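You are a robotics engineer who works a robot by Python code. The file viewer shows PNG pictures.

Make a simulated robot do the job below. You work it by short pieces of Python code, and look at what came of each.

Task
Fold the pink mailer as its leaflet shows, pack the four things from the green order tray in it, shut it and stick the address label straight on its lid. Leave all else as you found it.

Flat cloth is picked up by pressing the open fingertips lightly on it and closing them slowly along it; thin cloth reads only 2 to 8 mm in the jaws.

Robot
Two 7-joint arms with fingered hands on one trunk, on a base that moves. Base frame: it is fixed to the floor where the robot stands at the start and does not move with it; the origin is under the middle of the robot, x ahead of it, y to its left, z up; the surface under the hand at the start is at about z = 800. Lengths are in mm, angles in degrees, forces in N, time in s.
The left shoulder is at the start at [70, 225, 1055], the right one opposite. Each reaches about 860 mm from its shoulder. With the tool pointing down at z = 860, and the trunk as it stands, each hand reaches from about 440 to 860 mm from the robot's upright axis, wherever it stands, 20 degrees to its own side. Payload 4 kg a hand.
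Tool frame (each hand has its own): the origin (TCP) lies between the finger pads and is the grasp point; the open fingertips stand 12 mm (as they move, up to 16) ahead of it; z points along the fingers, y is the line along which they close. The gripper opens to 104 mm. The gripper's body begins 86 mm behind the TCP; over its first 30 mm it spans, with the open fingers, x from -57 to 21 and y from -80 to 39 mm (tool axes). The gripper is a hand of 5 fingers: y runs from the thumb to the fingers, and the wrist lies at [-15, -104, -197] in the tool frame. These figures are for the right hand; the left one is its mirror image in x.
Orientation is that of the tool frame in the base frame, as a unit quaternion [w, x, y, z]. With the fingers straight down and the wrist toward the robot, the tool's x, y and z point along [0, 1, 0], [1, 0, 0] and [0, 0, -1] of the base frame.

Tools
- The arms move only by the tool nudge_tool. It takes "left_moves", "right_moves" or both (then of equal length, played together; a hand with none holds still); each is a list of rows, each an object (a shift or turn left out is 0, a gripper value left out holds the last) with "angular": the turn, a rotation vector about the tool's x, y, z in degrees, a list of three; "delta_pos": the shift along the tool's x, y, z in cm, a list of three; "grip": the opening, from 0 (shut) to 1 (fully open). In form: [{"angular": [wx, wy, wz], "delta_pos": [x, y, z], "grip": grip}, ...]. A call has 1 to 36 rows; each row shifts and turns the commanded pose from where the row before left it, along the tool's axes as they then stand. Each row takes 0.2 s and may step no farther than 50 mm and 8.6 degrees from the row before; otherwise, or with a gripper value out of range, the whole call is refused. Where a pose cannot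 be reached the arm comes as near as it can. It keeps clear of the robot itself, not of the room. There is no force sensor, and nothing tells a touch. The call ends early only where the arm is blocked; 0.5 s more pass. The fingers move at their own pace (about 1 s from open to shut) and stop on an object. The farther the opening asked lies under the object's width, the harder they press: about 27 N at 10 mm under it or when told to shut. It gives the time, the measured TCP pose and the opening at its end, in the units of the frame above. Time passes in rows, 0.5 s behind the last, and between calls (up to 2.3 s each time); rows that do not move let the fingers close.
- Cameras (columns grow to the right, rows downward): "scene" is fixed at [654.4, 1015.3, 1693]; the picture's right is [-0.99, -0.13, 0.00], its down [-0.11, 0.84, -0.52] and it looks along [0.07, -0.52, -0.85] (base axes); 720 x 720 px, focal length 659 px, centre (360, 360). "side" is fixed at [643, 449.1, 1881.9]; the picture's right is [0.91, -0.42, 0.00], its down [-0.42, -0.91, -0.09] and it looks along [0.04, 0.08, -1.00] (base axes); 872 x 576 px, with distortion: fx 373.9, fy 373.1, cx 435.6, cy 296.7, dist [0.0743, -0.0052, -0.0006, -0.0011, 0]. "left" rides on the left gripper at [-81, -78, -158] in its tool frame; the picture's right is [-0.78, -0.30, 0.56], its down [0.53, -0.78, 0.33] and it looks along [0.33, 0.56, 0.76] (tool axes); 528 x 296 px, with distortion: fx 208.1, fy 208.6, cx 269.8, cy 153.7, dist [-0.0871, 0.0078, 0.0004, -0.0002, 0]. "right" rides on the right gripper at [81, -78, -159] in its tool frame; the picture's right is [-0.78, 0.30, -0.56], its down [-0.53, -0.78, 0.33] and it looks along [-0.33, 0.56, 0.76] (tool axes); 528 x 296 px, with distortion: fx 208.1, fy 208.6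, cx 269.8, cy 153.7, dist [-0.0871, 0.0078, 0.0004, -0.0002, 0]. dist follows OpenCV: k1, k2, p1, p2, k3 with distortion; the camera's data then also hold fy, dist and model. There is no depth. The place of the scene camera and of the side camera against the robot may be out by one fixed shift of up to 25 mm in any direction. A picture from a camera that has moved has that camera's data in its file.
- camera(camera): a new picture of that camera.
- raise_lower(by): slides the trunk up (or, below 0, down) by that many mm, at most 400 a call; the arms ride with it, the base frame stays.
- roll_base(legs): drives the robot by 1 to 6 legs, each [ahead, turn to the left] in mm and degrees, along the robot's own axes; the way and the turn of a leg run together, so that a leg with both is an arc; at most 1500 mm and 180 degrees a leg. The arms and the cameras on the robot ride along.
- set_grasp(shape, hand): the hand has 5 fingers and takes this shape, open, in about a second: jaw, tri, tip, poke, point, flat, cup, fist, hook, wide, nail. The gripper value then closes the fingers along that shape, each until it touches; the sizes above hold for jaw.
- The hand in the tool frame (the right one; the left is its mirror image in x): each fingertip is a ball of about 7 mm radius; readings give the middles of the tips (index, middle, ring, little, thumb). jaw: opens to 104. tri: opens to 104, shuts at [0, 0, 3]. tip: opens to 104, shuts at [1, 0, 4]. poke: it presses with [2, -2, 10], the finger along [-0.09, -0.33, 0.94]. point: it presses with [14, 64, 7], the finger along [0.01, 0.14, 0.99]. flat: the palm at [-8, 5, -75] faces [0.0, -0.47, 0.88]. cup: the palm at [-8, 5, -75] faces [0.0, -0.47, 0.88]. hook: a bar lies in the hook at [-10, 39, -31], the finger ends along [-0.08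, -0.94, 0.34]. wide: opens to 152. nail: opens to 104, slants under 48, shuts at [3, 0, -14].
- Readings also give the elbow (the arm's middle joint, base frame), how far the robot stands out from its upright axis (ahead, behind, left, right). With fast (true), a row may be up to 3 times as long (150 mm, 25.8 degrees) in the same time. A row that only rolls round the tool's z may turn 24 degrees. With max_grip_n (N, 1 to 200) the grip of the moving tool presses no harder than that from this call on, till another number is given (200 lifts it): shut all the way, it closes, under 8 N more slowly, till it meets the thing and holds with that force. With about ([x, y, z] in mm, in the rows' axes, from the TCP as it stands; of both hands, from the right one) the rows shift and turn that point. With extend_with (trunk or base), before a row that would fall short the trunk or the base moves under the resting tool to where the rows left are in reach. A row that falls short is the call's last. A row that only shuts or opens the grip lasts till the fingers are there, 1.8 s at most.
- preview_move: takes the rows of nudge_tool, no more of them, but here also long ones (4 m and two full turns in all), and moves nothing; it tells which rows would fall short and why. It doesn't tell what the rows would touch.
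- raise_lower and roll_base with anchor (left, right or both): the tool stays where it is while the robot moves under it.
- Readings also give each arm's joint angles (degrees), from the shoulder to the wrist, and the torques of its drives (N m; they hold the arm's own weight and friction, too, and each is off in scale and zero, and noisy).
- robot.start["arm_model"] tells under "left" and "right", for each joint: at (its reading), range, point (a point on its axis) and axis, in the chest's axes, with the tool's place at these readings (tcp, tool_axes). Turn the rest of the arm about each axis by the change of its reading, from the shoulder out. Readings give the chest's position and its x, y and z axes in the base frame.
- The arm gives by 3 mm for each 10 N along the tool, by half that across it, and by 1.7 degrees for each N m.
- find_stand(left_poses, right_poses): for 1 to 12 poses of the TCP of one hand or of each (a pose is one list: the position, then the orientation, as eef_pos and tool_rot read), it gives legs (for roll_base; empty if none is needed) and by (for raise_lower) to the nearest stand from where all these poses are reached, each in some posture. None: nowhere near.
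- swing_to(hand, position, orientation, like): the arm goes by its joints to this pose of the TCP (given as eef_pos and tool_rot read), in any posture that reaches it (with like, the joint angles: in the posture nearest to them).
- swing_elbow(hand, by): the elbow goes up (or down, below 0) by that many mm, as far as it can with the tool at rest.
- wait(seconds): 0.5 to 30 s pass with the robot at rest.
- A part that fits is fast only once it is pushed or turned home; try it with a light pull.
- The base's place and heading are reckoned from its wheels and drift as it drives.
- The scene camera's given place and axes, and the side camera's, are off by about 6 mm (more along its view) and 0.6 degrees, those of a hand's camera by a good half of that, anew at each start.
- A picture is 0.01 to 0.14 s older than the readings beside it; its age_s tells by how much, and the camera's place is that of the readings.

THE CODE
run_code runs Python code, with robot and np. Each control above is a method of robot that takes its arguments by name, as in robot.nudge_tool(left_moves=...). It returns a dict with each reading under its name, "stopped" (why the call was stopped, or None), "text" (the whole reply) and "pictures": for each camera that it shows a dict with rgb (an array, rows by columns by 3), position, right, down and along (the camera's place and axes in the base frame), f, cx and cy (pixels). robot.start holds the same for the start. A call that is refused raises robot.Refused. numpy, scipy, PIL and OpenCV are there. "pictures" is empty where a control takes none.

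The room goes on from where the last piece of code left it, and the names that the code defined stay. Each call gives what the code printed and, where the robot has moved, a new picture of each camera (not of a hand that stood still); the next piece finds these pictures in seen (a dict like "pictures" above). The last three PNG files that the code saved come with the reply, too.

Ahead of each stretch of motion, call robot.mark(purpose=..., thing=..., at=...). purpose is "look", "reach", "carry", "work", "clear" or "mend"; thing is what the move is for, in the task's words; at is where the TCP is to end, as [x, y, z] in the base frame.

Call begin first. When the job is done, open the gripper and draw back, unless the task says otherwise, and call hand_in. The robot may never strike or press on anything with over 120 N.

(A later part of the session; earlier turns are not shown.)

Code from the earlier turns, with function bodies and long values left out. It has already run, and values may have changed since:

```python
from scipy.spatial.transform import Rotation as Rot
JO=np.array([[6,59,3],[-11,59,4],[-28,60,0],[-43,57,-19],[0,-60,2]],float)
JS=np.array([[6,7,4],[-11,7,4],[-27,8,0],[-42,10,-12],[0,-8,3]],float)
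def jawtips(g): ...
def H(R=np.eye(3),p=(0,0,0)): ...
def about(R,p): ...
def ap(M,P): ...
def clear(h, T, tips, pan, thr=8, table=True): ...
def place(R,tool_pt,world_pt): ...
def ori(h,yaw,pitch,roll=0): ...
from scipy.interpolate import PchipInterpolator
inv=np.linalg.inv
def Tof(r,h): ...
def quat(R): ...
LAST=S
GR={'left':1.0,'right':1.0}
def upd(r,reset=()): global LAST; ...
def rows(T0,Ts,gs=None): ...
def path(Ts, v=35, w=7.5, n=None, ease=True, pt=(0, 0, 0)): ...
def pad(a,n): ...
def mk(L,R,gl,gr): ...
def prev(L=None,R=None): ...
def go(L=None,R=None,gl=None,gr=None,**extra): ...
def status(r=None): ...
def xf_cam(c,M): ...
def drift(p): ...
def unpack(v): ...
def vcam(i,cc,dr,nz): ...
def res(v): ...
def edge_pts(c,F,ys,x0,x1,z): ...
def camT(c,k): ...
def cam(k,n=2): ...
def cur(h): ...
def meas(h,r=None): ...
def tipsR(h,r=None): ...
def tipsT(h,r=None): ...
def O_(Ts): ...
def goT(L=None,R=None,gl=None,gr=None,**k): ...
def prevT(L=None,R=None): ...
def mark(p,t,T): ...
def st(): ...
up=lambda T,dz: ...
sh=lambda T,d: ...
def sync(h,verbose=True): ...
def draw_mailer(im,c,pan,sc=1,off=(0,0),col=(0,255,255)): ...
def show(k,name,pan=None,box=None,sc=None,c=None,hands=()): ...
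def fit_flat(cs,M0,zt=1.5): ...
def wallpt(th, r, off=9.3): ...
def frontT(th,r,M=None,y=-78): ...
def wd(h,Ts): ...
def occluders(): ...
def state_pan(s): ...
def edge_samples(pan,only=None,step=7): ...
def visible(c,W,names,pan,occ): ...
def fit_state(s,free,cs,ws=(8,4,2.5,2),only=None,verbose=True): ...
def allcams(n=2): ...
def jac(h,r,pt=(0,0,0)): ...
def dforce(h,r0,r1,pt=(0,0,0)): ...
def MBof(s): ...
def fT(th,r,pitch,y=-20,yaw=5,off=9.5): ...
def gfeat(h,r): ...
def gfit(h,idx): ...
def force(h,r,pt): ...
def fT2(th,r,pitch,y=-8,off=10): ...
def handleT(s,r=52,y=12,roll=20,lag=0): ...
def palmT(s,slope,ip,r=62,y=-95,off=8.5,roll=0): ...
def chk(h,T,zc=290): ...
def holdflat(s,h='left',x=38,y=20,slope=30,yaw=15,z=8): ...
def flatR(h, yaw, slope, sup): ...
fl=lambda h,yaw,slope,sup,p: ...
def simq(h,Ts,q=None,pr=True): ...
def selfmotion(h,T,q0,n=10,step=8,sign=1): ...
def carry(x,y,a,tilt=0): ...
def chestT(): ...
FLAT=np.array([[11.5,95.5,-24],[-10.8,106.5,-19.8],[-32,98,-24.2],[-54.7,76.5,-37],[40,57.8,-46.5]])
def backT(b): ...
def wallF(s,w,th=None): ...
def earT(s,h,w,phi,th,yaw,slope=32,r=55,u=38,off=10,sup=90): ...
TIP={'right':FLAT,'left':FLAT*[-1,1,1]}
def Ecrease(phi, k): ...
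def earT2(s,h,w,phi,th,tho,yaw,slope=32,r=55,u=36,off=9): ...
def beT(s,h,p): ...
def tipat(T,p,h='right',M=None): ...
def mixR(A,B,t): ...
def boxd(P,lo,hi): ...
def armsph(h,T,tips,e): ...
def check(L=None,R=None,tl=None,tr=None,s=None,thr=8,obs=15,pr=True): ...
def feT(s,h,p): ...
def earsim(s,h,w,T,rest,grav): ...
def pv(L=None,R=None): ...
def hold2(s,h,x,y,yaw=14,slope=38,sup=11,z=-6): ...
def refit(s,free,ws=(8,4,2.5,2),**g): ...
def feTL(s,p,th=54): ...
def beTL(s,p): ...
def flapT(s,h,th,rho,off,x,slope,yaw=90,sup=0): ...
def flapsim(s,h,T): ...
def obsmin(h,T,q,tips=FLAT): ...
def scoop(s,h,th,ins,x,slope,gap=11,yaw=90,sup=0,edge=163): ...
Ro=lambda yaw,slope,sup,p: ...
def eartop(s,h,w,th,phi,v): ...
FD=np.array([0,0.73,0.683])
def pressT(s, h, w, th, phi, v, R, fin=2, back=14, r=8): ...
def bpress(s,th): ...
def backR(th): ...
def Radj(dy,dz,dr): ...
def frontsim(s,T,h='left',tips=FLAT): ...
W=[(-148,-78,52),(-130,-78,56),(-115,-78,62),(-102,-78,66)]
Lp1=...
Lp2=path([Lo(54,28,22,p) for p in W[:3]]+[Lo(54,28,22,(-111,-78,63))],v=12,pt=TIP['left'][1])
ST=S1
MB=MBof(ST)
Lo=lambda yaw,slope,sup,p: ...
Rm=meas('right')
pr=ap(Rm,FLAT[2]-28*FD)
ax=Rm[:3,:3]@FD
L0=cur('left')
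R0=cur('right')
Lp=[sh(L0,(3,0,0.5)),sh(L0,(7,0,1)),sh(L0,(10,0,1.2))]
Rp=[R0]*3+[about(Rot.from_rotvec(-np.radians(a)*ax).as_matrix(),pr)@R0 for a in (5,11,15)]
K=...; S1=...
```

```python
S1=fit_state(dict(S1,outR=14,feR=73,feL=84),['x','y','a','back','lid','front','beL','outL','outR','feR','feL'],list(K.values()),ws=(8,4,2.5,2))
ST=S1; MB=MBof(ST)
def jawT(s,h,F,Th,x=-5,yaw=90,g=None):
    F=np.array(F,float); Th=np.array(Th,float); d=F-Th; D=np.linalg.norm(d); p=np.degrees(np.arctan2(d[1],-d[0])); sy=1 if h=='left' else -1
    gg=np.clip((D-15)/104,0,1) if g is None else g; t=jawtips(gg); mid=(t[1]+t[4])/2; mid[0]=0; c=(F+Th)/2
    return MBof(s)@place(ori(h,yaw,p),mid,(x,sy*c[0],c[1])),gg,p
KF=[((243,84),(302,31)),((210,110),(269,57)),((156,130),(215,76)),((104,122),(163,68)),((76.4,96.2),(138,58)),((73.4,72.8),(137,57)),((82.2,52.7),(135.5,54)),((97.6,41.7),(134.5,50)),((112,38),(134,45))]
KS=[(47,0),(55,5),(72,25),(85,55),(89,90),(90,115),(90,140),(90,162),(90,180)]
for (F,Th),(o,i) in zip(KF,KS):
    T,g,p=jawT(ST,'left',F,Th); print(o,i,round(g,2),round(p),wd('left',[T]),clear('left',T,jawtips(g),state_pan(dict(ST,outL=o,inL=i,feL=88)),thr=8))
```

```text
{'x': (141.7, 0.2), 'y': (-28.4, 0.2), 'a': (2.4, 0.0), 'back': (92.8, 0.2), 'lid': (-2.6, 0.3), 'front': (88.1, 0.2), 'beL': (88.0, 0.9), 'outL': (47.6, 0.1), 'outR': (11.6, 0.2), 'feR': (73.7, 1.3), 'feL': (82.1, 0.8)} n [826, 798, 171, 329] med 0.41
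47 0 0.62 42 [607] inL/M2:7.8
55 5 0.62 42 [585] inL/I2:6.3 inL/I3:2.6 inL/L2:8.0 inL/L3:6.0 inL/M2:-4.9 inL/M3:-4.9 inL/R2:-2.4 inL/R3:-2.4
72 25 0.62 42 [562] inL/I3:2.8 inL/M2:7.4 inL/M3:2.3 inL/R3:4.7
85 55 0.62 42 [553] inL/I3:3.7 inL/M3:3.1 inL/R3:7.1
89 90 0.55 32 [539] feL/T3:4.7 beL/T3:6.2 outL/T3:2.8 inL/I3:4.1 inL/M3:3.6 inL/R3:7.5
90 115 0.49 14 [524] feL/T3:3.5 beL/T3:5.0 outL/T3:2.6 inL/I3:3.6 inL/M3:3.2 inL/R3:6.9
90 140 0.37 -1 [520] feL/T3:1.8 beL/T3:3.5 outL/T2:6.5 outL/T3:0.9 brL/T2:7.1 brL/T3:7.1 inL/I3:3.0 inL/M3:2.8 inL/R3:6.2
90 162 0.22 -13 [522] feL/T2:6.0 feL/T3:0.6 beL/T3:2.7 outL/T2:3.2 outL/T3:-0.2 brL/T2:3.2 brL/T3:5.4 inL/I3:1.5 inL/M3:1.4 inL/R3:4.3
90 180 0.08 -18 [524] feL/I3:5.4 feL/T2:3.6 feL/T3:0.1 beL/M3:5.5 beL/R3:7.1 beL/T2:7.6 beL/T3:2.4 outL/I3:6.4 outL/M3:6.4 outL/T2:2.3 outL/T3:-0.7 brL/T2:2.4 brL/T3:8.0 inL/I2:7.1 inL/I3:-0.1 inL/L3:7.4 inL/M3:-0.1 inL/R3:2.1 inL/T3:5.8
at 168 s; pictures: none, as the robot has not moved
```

```python
h='left'; L0=cur(h); K0,g0,_=jawT(ST,h,*KF[0])
Mid=MB@H(ori(h,80,24),(-45,310,105))
Lp1=path([L0,sh(L0,(-22,8,2)),MB@H(ori(h,62,14),(-205,130,40)),MB@H(ori(h,73,18),(-150,270,75)),Mid],v=42,w=7)
Lp2=path([Mid,sh(K0,(-12,22,8)),K0],v=30,w=7)
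print(len(Lp1),len(Lp2),wd(h,Lp1+Lp2)); check(Lp1,None,tl=FLAT,s=ST,thr=15,obs=25); 
check(Lp1+Lp2,None,tl=[FLAT]*(len(Lp1)-1)+[JO,JO]+[jawtips(0.8),jawtips(0.62)],s=ST,thr=0,obs=25); q=simq(h,Lp1+Lp2)
print(clear(h,Mid,JO,state_pan(ST),thr=30),'|',clear(h,Mid,FLAT,state_pan(ST),thr=30))
simq(h,path([jawT(ST,h,*k)[0] for k in KF],v=20),q)
```

```text
12 6 [321, 310, 300, 293, 294, 311, 339, 372, 405, 447, 493, 513, 524, 548, 573, 597, 606, 607]
8  l:inL/L3:13
end q {'left': [66, 70, -83, 81, 150, -61, -93], 'right': [27, 43, -40, 95, 87, -45, -34]}
end q {'left': [58, 48, -78, 46, 163, -86, -112], 'right': [27, 43, -40, 95, 87, -45, -34]}
   ([33, 43, -72, 128, 24, -45, 50], [-211, 406, 173], 0)
   ([43, 64, -80, 133, 35, -31, 28], [-243, 484, 266], 0)
   ([62, 84, -94, 124, 118, -21, -60], [-305, 522, 354], 0)
   ([63, 80, -85, 99, 147, -48, -90], [-284, 517, 348], 0)
   ([65, 69, -82, 78, 153, -63, -97], [-227, 495, 325], 0)
   ([59, 53, -78, 50, 163, -85, -112], [-171, 446, 274], 0)
   ([58, 48, -78, 46, 163, -86, -112], [-153, 426, 262], 0)
inL/I2:28.1 inL/I3:12.3 inL/M2:26.0 inL/M3:14.4 inL/R3:19.2 | 
   ([59, 49, -78, 49, 163, -84, -111], [-155, 429, 265], 0)
   ([60, 51, -78, 58, 163, -77, -107], [-159, 437, 274], 0)
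   ([61, 51, -78, 64, 162, -71, -104], [-156, 436, 277], 0)
   ([61, 48, -78, 68, 162, -65, -103], [-148, 426, 272], 0)
   ([64, 45, -82, 72, 157, -57, -99], [-134, 414, 276], 0)
   ([73, 44, -92, 76, 144, -50, -86], [-114, 406, 307], 0)
   ([83, 40, -103, 79, 132, -47, -70], [-92, 388, 346], 0)
   ([91, 33, -114, 80, 122, -48, -56], [-69, 356, 380], 0)
   ([95, 28, -120, 78, 116, -50, -48], [-57, 329, 397], 0)
   ([95, 28, -120, 78, 116, -50, -48], [-57, 329, 397], 0)
at 168 s; pictures: none, as the robot has not moved
```

```python
YW=[82,83,85,87,89,90,90,90,90]
KT=[jawT(ST,h,*k,yaw=y) for k,y in zip(KF,YW)]; K0=KT[0][0]
Mid=MB@H(ori(h,78,22),(-45,330,100))
Lp1=path([L0,sh(L0,(-20,8,4)),MB@H(ori(h,63,-3),(-195,130,25)),MB@H(ori(h,73,2),(-140,275,55)),Mid],v=42,w=7)
Lp2=path([Mid,sh(K0,(-12,22,8)),K0],v=30,w=7)
print(len(Lp1),len(Lp2),wd(h,Lp1+Lp2)); check(Lp1,None,tl=FLAT,s=ST,thr=15,obs=25)
q=np.array(LAST['left_joint angles'])
for T in Lp1+Lp2: q=simq('left',[T],q,pr=False); print(q.round().astype(int).tolist())
print(clear(h,Mid,JO,state_pan(ST),thr=30)); print(pv(Lp1+Lp2+path([k[0] for k in KT],v=25)))
```

```text
13 5 [320, 316, 313, 311, 311, 313, 325, 347, 374, 407, 449, 496, 515, 526, 548, 569, 581, 582]
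6  l:front/L3:13 l:feL/L3:13
7  l:outL/L3:12 l:brL/L3:11 l:inL/L3:11
8  l:outL/R3:12 l:brL/R3:9 l:inL/L3:-8
9  l:inL/R2:-7
10  l:inL/R3:-2
end q {'left': [59, 71, -74, 81, 145, -62, -90], 'right': [27, 43, -40, 95, 87, -45, -34]}
[34, 43, -72, 128, 25, -45, 50]
[39, 46, -75, 129, 31, -46, 45]
[44, 50, -78, 129, 37, -47, 37]
[48, 54, -80, 130, 43, -48, 29]
[52, 57, -82, 130, 49, -49, 20]
[55, 62, -84, 129, 56, -47, 11]
[57, 70, -85, 127, 69, -41, -5]
[60, 75, -85, 122, 86, -39, -26]
[61, 78, -83, 116, 101, -41, -44]
[60, 79, -81, 109, 117, -44, -61]
[59, 78, -78, 99, 132, -50, -77]
[59, 74, -75, 86, 142, -58, -87]
[59, 71, -74, 81, 145, -62, -90]
[57, 70, -73, 77, 148, -64, -94]
[54, 65, -71, 70, 155, -68, -102]
[52, 60, -70, 63, 160, -73, -107]
[51, 55, -69, 58, 162, -75, -109]
[51, 54, -69, 57, 161, -74, -109]

True
at 168 s; pictures: scene, side
```

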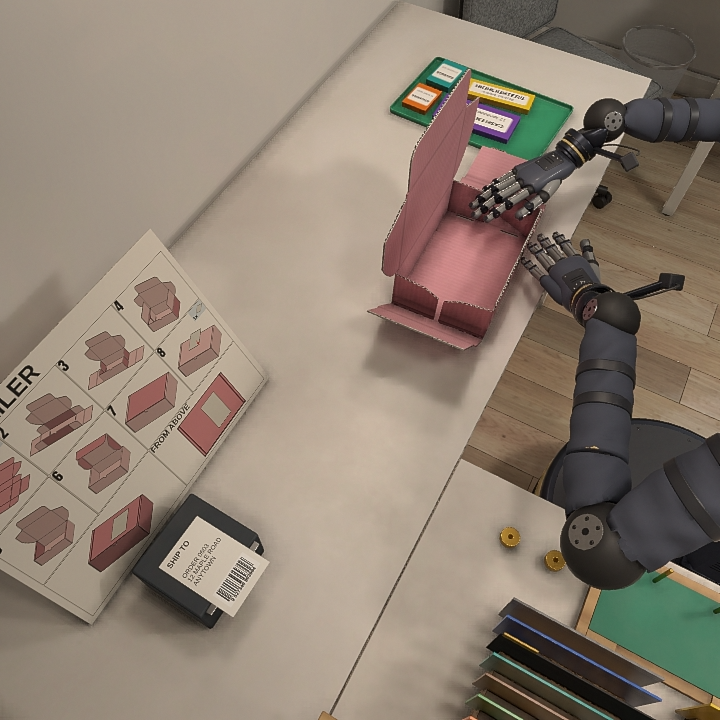

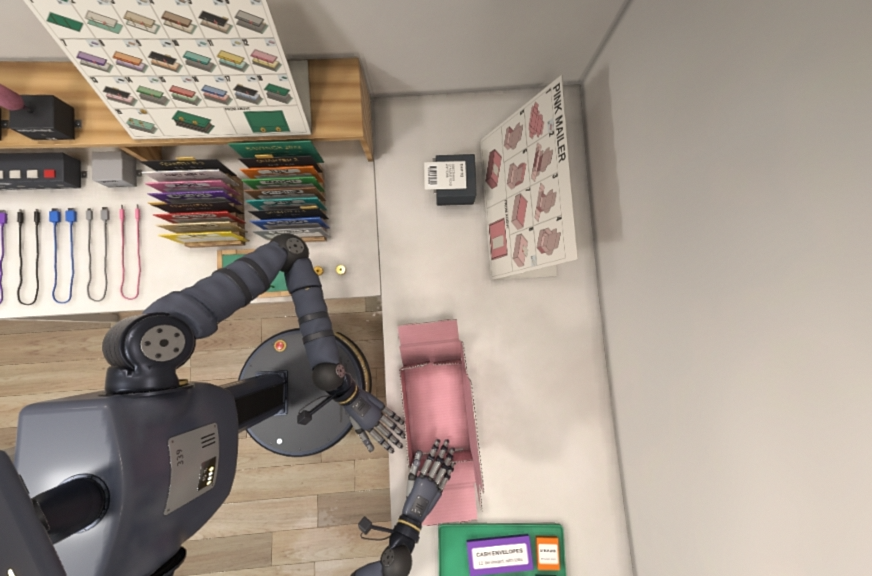

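```python
Mid=MB@H(ori(h,78,22),(-75,345,95))
Lp1=path([L0,sh(L0,(-22,8,4)),MB@H(ori(h,63,-3),(-208,130,22)),MB@H(ori(h,72,1),(-180,280,45)),MB@H(ori(h,76,12),(-130,345,75)),Mid],v=44,w=7)
Lp2=path([Mid,sh(K0,(-12,22,8)),K0],v=30,w=7)
print(len(Lp1),len(Lp2),wd(h,Lp1+Lp2)); check(Lp1,None,tl=FLAT,s=ST,thr=20,obs=25); simq(h,Lp1)
print(clear(h,Mid,JO,state_pan(ST),thr=30)); print([clear(h,T,jawtips(g),state_pan(ST),thr=15) for T,g in zip(Lp2,[1,0.8,0.62,0.62,0.62,0.62])])
```

```text
14 5 [319, 314, 310, 307, 304, 302, 306, 318, 338, 364, 407, 445, 483, 500, 515, 544, 568, 582, 582]
11  l:inL/M3:14
end q {'left': [60, 77, -78, 85, 148, -61, -94], 'right': [27, 43, -40, 95, 87, -45, -34]}
   ([34, 43, -72, 128, 24, -45, 51], [-210, 406, 174], 0)
   ([42, 49, -77, 130, 35, -47, 39], [-196, 431, 214], 0)
   ([50, 57, -82, 131, 45, -49, 24], [-201, 459, 256], 0)
   ([54, 68, -85, 131, 59, -43, 4], [-239, 494, 301], 0)
   ([58, 81, -86, 124, 91, -37, -34], [-294, 519, 346], 0)
   ([58, 87, -82, 109, 127, -45, -75], [-319, 524, 363], 0)
   ([59, 79, -79, 90, 146, -58, -92], [-282, 516, 344], 0)
   ([60, 77, -78, 85, 148, -61, -94], [-269, 512, 337], 0)

['', '', '', '', 'inL/M2:9.8 inL/M3:11.0 inL/R2:14.3 inL/R3:14.3']
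at 168 s; pictures: none, as the robot has not moved
```

```python
if pv(Lp1+Lp2):
    mark('reach','pink mailer: left inner wall',K0)
    goT(L=Lp1); upd(robot.set_grasp(shape='jaw',hand='left')); GR['left']=1.0
    goT(L=Lp2,gl=[0.85,0.72,0.62]); st()
    K=allcams()
    S1=fit_state(ST,['x','y','a','back','front','beL','outL','outR','feL'],list(K.values()),ws=(8,4,2.5,2))
    show('scene','c.png',state_pan(S1),c=K['scene'],box=(320,130,600,420),sc=3.5,hands=('left',)); show('left','b.png',state_pan(S1),c=K['left'],sc=2)
```

```text
left T [124.3 249.5  63.7] err [-0.1  2.6  0.8] rot [-0.2 -0.1  0.1] w 60.5 q [44, 52, -55, 58, 152, -76, -104] elb [-195.  447.  234.]
   tips [[-6.2, 37.9, 3.8], [11.6, 39.2, 4.0], [28.1, 40.0, 0.6], [41.9, 40.1, -11.4], [-0.2, -35.8, 3.4]] 
   inT [[123.8, 218.2, 86.3], [141.5, 220.4, 87.1], [157.4, 225.0, 90.1], [169.5, 235.4, 99.1], [119.8, 273.3, 37.2]] tq [19.44, 10.57, 7.07, 3.26, 1.08, -0.09, -0.07]
right T [  88.6 -167.4   10.3] err [ 1.9 -0.4  6. ] rot [ 0.6 -0.7 -0.5] w 0.1 q [26, 43, -40, 96, 87, -45, -33] elb [-243. -472.  164.]
   tips [[10.7, 96.4, -24.7], [-11.2, 106.3, -20.8], [-31.8, 97.0, -22.2], [-55.1, 75.1, -34.9], [40.0, 57.0, -45.7]] 
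   inT [[137.0, -100.0, 66.3], [160.6, -103.9, 61.6], [171.4, -123.0, 56.0], [176.2, -157.0, 56.2], [89.0, -119.9, 78.7]] tq [7.19, 6.67, 2.71, 1.38, -0.75, -0.23, 0.01]
t 173.5 chest [-431.7  -27.1  381.4]
{'x': (132.0, 0.1), 'y': (-20.7, 0.2), 'a': (6.5, 0.0), 'back': (91.7, 0.0), 'front': (89.2, 0.2), 'beL': (-101.6, 0.8), 'outL': (47.8, 0.1), 'outR': (7.9, 0.3), 'feL': (85.0, 0.5)} n [821, 764, 361, 419] med 0.38
at 174 s; pictures: scene, left, side, c.png, b.png
```

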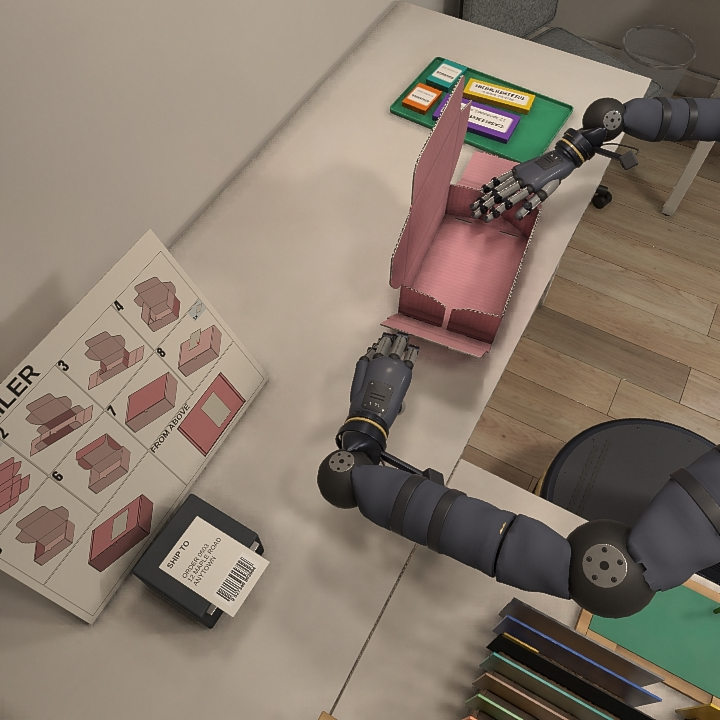

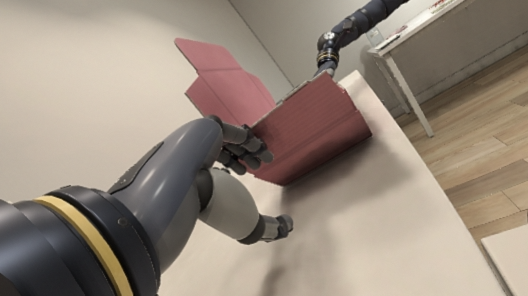

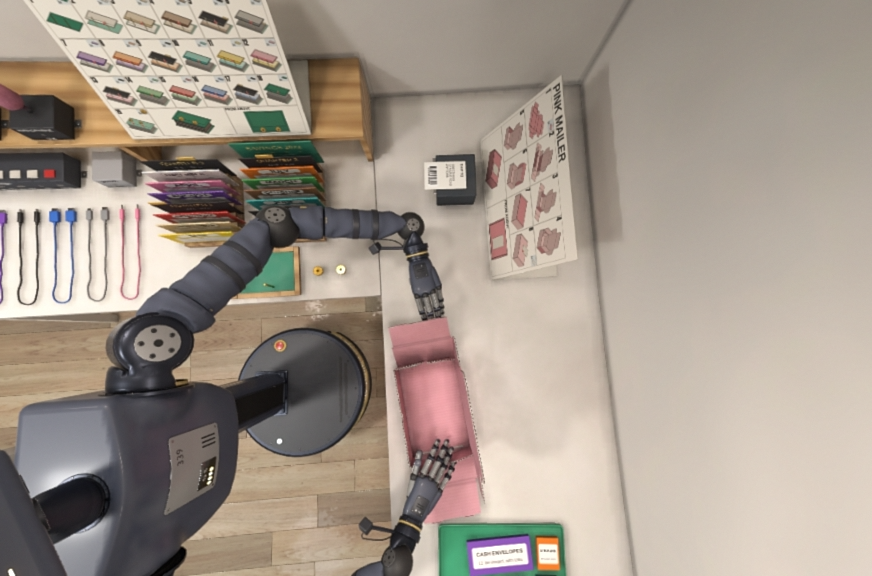

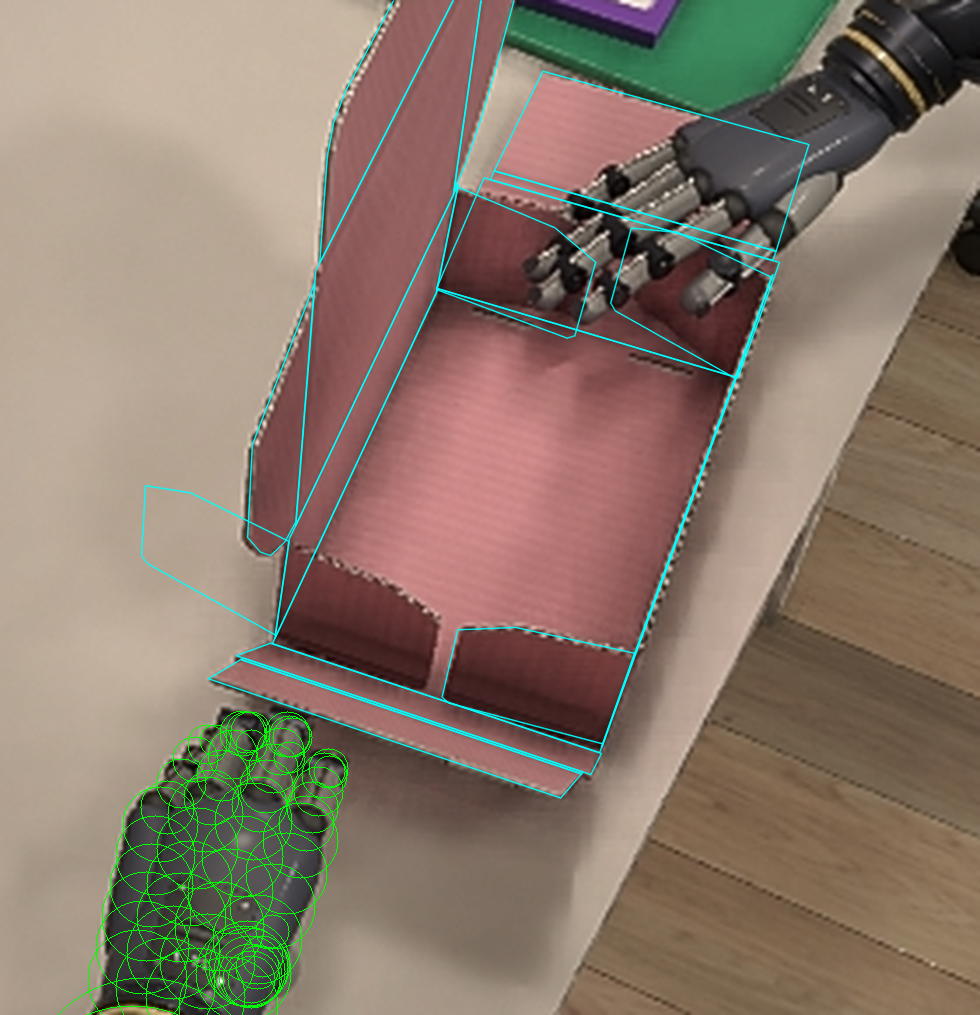

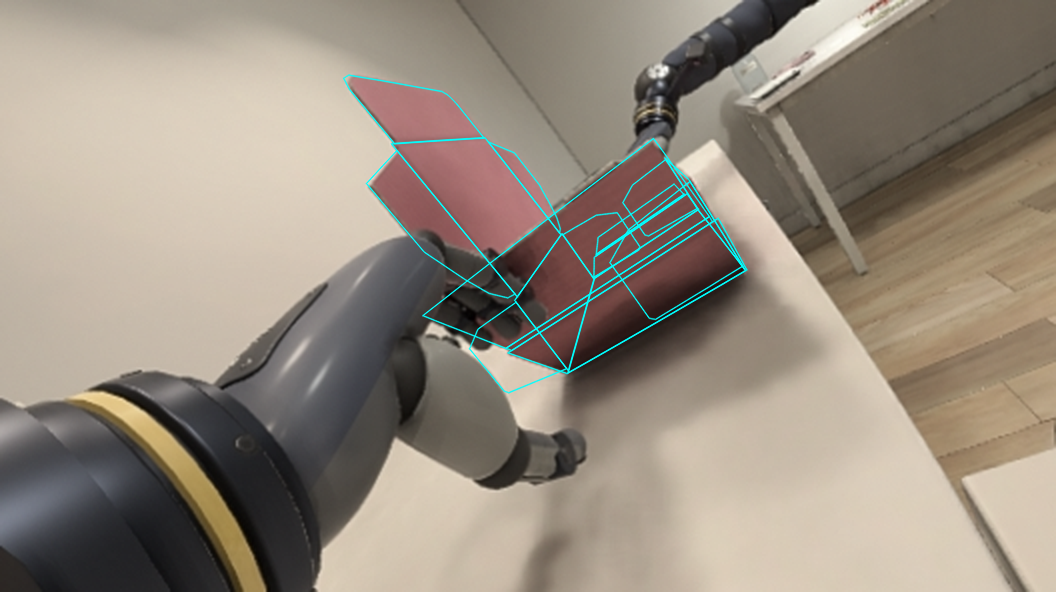

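```python
ST=fit_state(dict(S1,beL=87,beR=80,feR=68),['x','y','a','back','lid','front','beL','outL','outR','feL','beR','feR'],list(K.values()),ws=(4,2.5,2)); MB=MBof(ST)
YW=[85,85,86,88,89,90,90,90,90]
KT=[jawT(ST,h,*k,yaw=y) for k,y in zip(KF,YW)]
Lp=path([cur(h)]+[k[0] for k in KT[1:5]],v=18,w=5); n=len(Lp); gl=[0.62]*(n-3)+[0.585,0.55,0.55]
print(n); check(Lp,None,tl=jawtips(0.6))
if pv(Lp):
    mark('work','pink mailer: roll the left inner wall over',KT[-1][0])
    goT(L=Lp,gl=gl); st()
    K=allcams()
    S1=fit_state(dict(ST,outL=88,inL=90,feL=88,beL=88),['x','y','a','back','front','outL','inL'],list(K.values()),ws=(10,6,4,2.5,2))
    show('scene','c.png',state_pan(S1),c=K['scene'],box=(350,130,600,400),sc=3.5); show('left','b.png',state_pan(S1),c=K['left'],sc=2); show('right','a.png',None,c=K['right'],box=(130,0,330,140),sc=5)
```

```text
{'x': (131.7, 0.1), 'y': (-20.4, 0.2), 'a': (6.5, 0.0), 'back': (90.9, 0.2), 'lid': (-1.4, 0.3), 'front': (89.3, 0.2), 'beL': (86.9, 0.6), 'outL': (47.9, 0.1), 'outR': (8.4, 0.3), 'feL': (85.3, 0.5), 'beR': (81.9, 0.8), 'feR': (62.4, 1.4)} n [852, 792, 356, 431] med 0.38
12
end q {'left': [53, 48, -66, 83, 136, -50, -83], 'right': [26, 43, -40, 95, 87, -45, -34]}
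left T [112.8  89.9  84.2] err [-1.4  1.8  1.1] rot [-0.3 -0.1 -0.2] w 57.8 q [45, 46, -54, 83, 127, -55, -78] elb [-173.  418.  220.]
   tips [[-6.2, 36.7, 3.5], [11.2, 35.3, 3.1], [28.3, 36.1, 0.0], [42.8, 38.0, -11.9], [0.3, -37.1, 2.9]] 
   inT [[110.8, 56.4, 100.8], [127.9, 60.0, 100.4], [144.8, 63.2, 103.4], [158.5, 69.7, 114.6], [109.3, 119.5, 62.0]] tq [17.76, 5.64, 7.31, 4.31, 0.52, 0.22, -0.16]
right T [  87.8 -166.3   10.2] err [1.2 0.7 5.9] rot [ 0.5 -0.3 -0.3] w 0.1 q [27, 43, -40, 95, 87, -45, -33] elb [-243. -470.  166.]
   tips [[10.7, 96.4, -24.7], [-11.2, 106.3, -20.8], [-31.9, 96.8, -22.9], [-56.1, 74.9, -36.0], [41.0, 55.5, -46.9]] 
   inT [[136.4, -98.7, 65.7], [160.0, -102.4, 60.9], [170.7, -121.9, 55.8], [176.4, -156.6, 56.2], [86.9, -119.7, 79.4]] tq [7.97, 7.04, 2.93, 1.38, -0.94, -0.07, -0.02]
t 176.4 chest [-431.8  -26.8  381.2]
{'x': (128.6, 0.1), 'y': (-18.9, 0.1), 'a': (7.8, 0.0), 'back': (87.9, 0.0), 'front': (89.7, 0.2), 'outL': (90.3, 0.2), 'inL': (82.3, 0.3)} n [625, 635, 312, 444] med 0.27
at 177 s; pictures: scene, left, side, c.png, b.png, a.png
```

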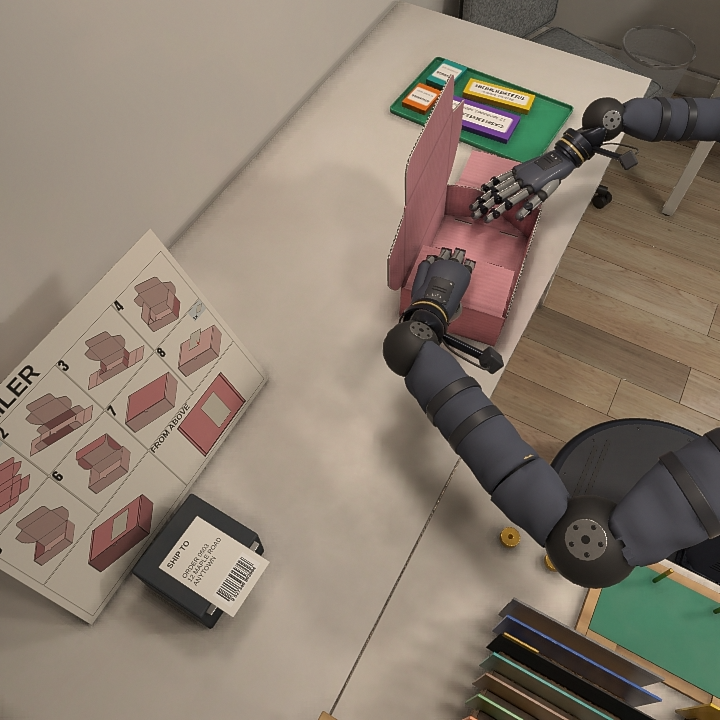

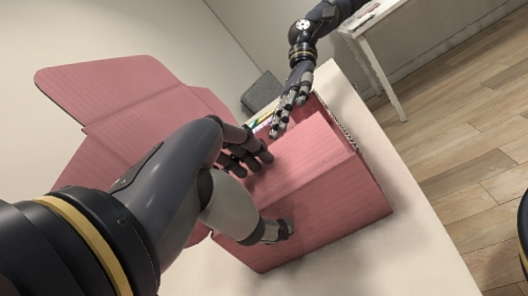

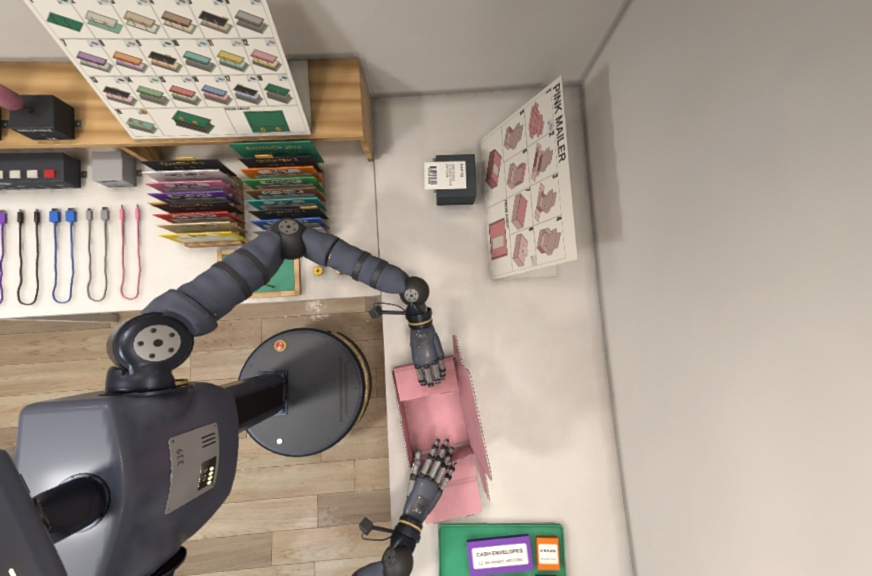

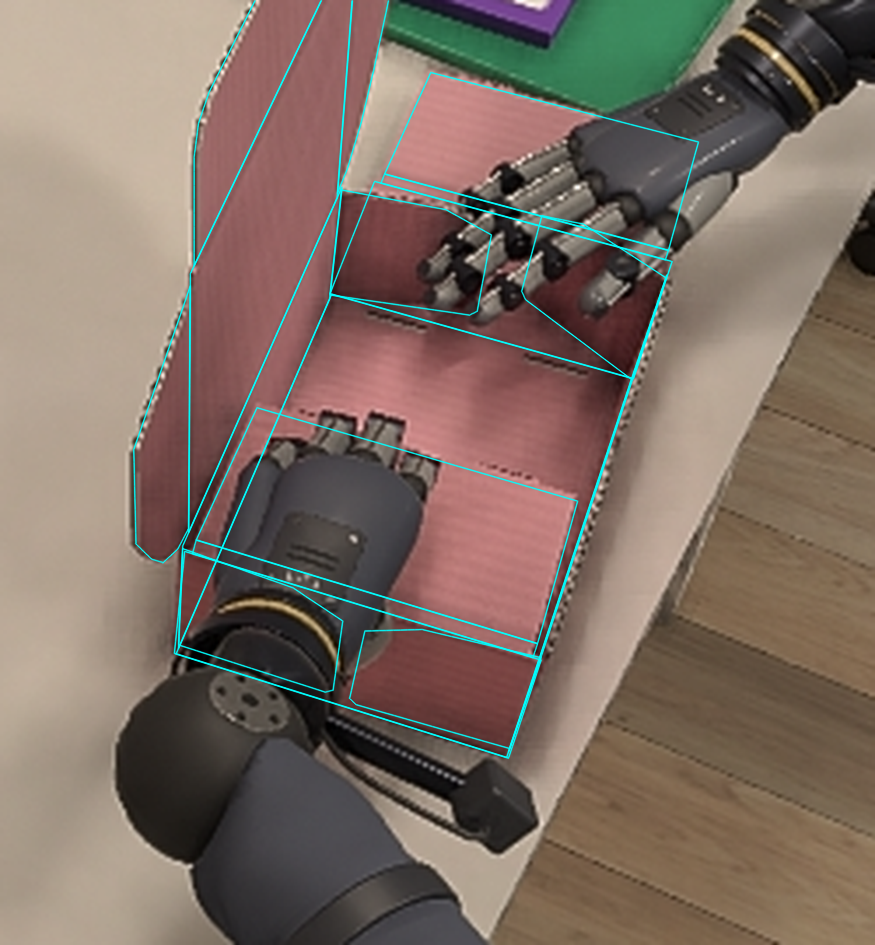

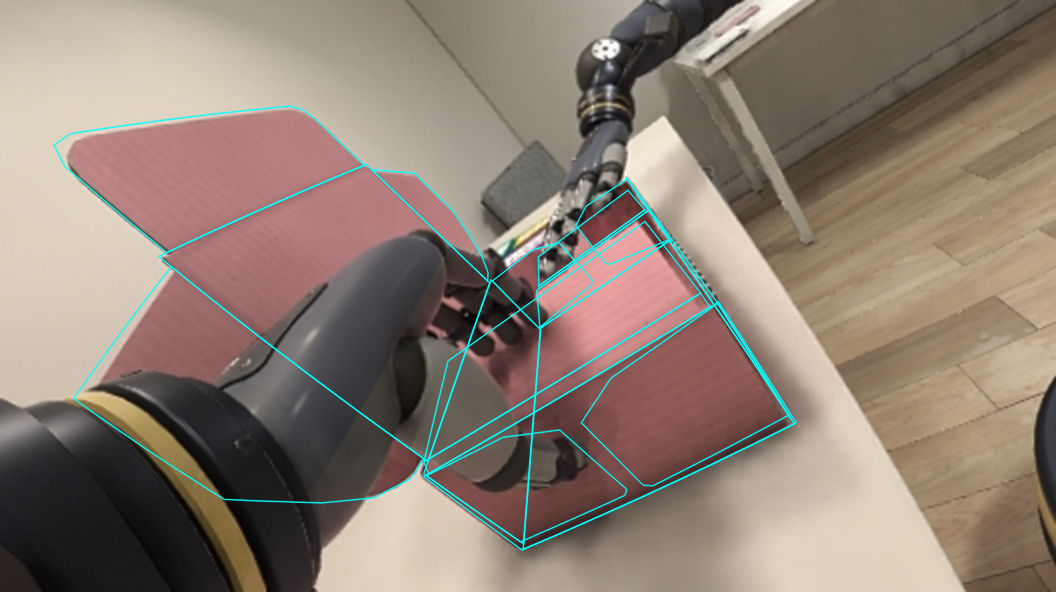

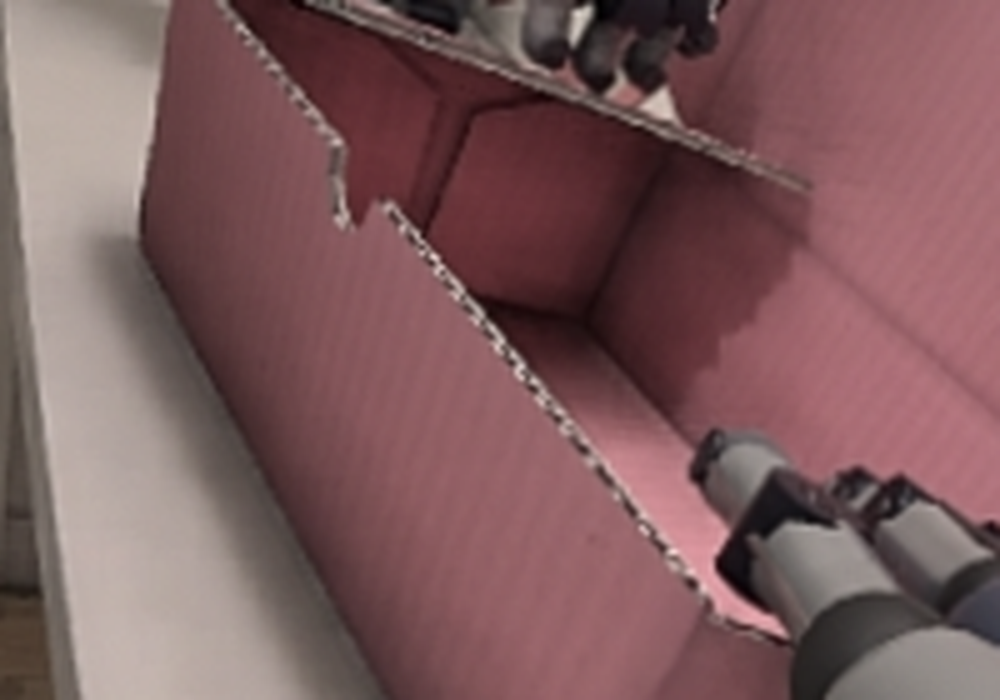

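```python
def jawtips(g): return JS+(JO-JS)*g
ST=dict(S1); MB=MBof(ST)
def rollrows(s,h,KF,us,x=-5,yaw=90):
    A=np.array([np.r_[f,t] for f,t in KF],float); f=PchipInterpolator(np.arange(len(KF)),A); out=[jawT(s,h,f(u)[:2],f(u)[2:],x=x,yaw=yaw) for u in us]
    return [o[0] for o in out],[float(o[1]) for o in out],[round(o[2]) for o in out]
KF[4]=((76.4,96.2),(138.5,58))
Lp,gl,ps=rollrows(ST,h,KF,[4.2,4.55,4.9,5.25,5.65,6.05,6.45,6.9,7.35,7.75,8])
print(np.round(gl,3),ps)
g2=[];last=GR[h]
for g in gl:
    if abs(g-last)>=0.032: last=g
    g2.append(last)
print(np.round(g2,3)); print(max(np.linalg.norm(r['angular']) for r in rows(cur(h),Lp))); check(Lp,None,tl=jawtips(0.3),s=dict(ST,inL=180),thr=-100)
print([clear(h,T,jawtips(g),{k:v for k,v in state_pan(ST).items() if k in('lid','dustL','tuck','back')},thr=12,table=False) for T,g in zip(Lp,gl)])
```

```text
[0.539 0.513 0.492 0.464 0.414 0.362 0.305 0.234 0.17  0.114 0.078] [28, 22, 16, 10, 3, -2, -7, -12, -15, -17, -18]
[0.55  0.513 0.513 0.464 0.414 0.362 0.305 0.234 0.17  0.114 0.078]
6.359562757343332
end q {'left': [71, 36, -82, 87, 86, -69, -33], 'right': [26, 43, -40, 95, 87, -45, -34]}
['', '', '', '', '', '', '', '', '', '', '']
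at 177 s; pictures: none, as the robot has not moved
```

```python
if pv(Lp):
    goT(L=Lp,gl=g2); st()
    K=allcams()
    S1=fit_state(dict(ST,outL=90,inL=174),['x','y','a','back','front','outL','inL'],list(K.values()),ws=(8,4,2.5,2))
    print(ap(inv(MBof(S1)),tipsT('left')).round(1))
    show('scene','c.png',state_pan(S1),c=K['scene'],box=(350,130,600,400),sc=3.5); show('left','b.png',None,c=K['left'],sc=2); show('right','a.png',None,c=K['right'],box=(150,0,330,140),sc=6)
```

```text
left T [107.4  98.   47.1] err [ 0.3 -2.8  1.6] rot [-0.6 -0.2  0. ] w 34.6 q [70, 36, -81, 88, 85, -70, -33] elb [-91. 374. 292.]
   tips [[-6.1, 23.3, 3.9], [10.7, 26.0, 3.4], [28.4, 22.1, 0.6], [43.0, 24.2, -12.2], [-1.6, -16.9, 1.0]] 
   inT [[104.2, 76.2, 36.5], [121.3, 75.8, 36.2], [138.4, 81.1, 40.1], [153.6, 77.3, 51.7], [103.6, 114.0, 51.1]] tq [20.21, 4.15, 6.52, 0.48, -0.94, -0.34, -0.29]
right T [  88.6 -168.     8.9] err [ 1.9 -1.1  4.6] rot [ 0.4 -0.1 -0.3] w 0.1 q [27, 43, -40, 95, 87, -45, -33] elb [-245. -473.  165.]
   tips [[10.7, 96.4, -24.7], [-11.2, 106.3, -20.8], [-32.6, 97.6, -23.8], [-53.6, 75.1, -34.9], [41.0, 55.5, -46.9]] 
   inT [[137.3, -100.3, 64.2], [160.8, -104.0, 59.4], [172.6, -123.7, 55.2], [175.5, -156.3, 54.2], [87.8, -121.3, 78.0]] tq [8.2, 6.34, 2.74, 1.47, -0.74, -0.35, -0.03]
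t 179.4 chest [-431.1  -27.6  381.7]
{'x': (128.2, 0.2), 'y': (-17.3, 0.1), 'a': (7.8, 0.0), 'back': (87.7, 0.1), 'front': (88.9, 0.2), 'outL': (90.3, 0.2), 'inL': (165.7, 0.2)} n [495, 614, 376, 347] med 0.42
[[-11.   95.9  35.6]
 [  5.8  93.1  35.3]
 [ 23.5  96.1  39.2]
 [ 38.   90.3  50.8]
 [ -6.6 133.5  50.2]]
at 183 s; pictures: scene, left, side, c.png, b.png, a.png
```

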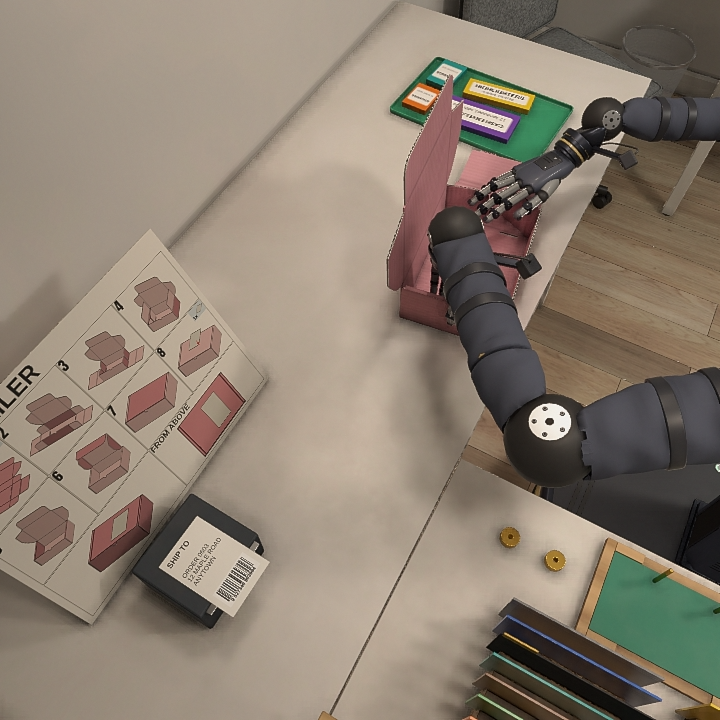

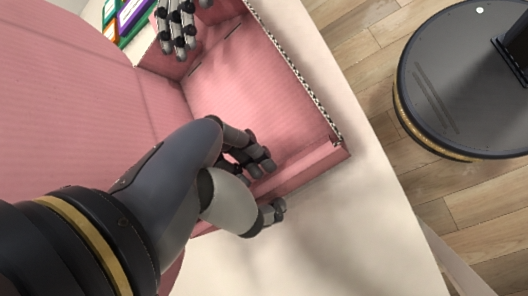

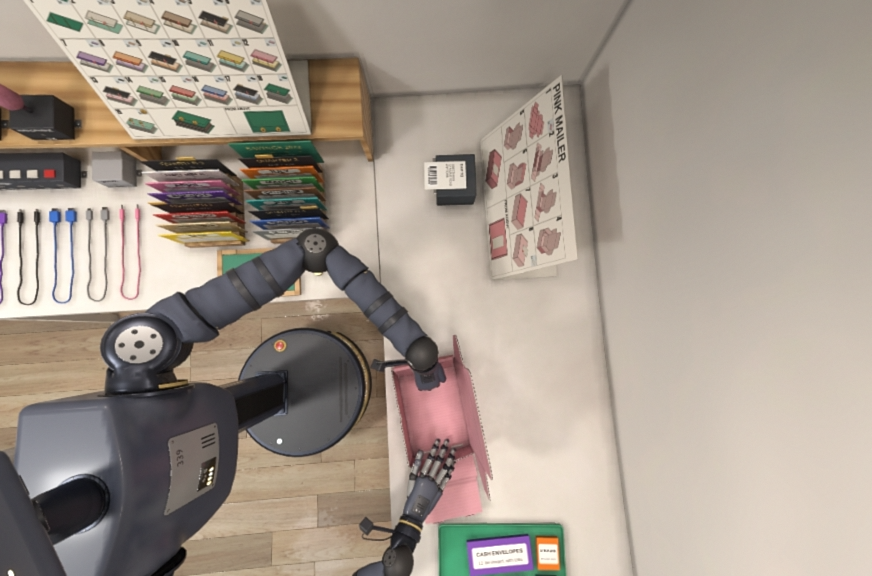

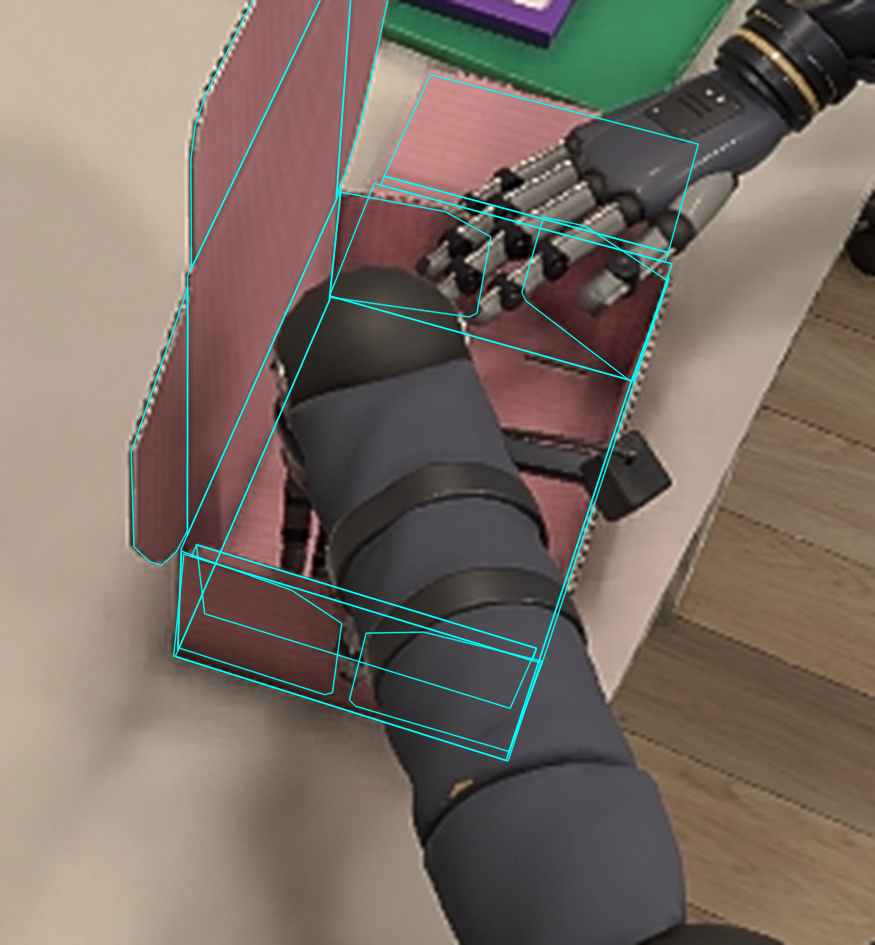

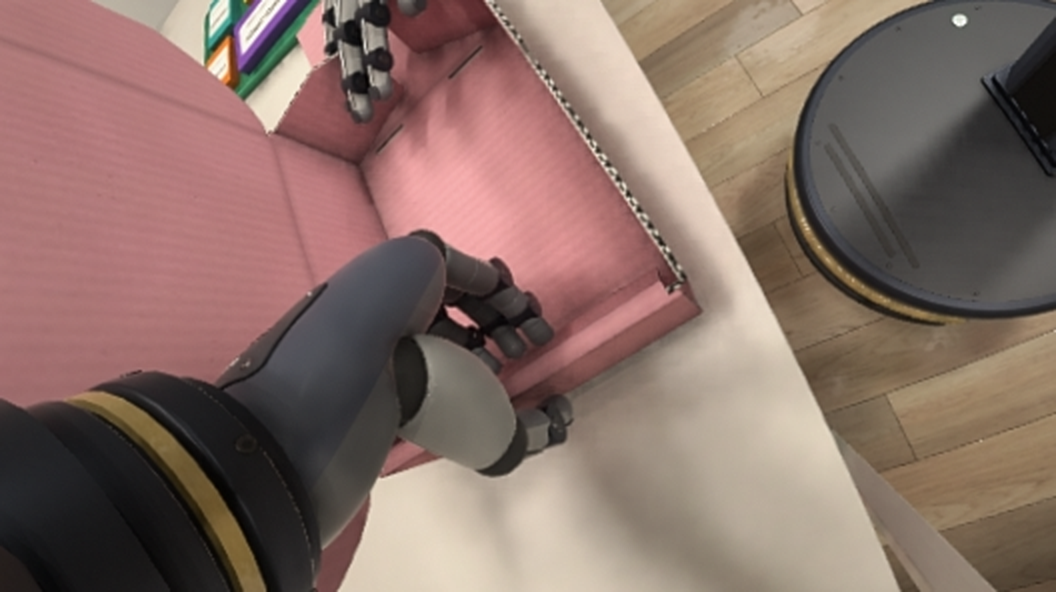

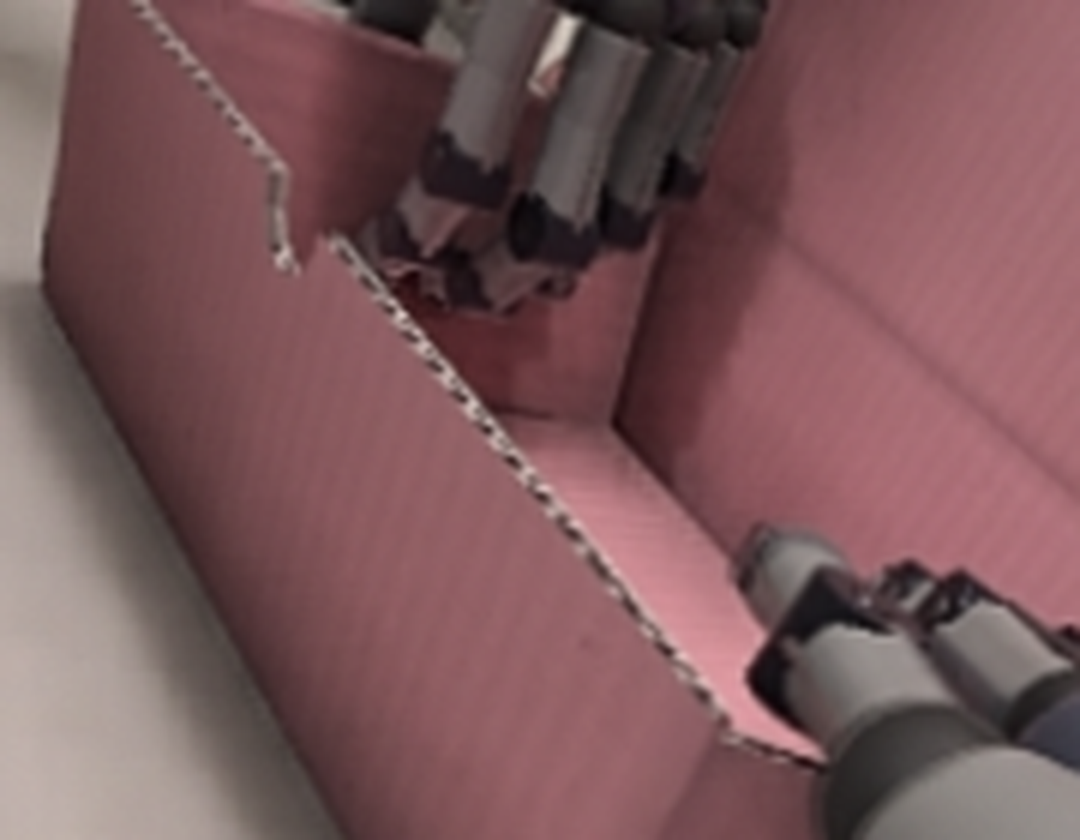

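```python
r=robot.camera(camera='left'); print([k for k in r.keys()]); print(r['text'][:1500])
K=allcams(3)
S1=fit_state(S1,['x','y','a','back','front','outL','inL','z','roll'],list(K.values()),ws=(3,2.5,2))
show('left','b.png',state_pan(S1),c=K['left'],box=(230,100,370,220),sc=8); show('left','a.png',None,c=K['left'],box=(230,100,370,220),sc=8); show('right','c.png',state_pan(S1),c=K['right'],box=(170,0,290,100),sc=9)
```

```text
['stopped', 'text', 'taken', 'pictures']
taken
{'x': (128.7, 0.1), 'y': (-17.1, 0.2), 'a': (7.8, 0.0), 'back': (87.8, 0.0), 'front': (89.0, 0.2), 'outL': (90.6, 0.2), 'inL': (166.0, 0.2), 'z': (0.6, 0.2), 'roll': (0.1, 0.1)} n [494, 611, 384, 343] med 0.39
at 190 s; pictures: b.png, a.png, c.png
```

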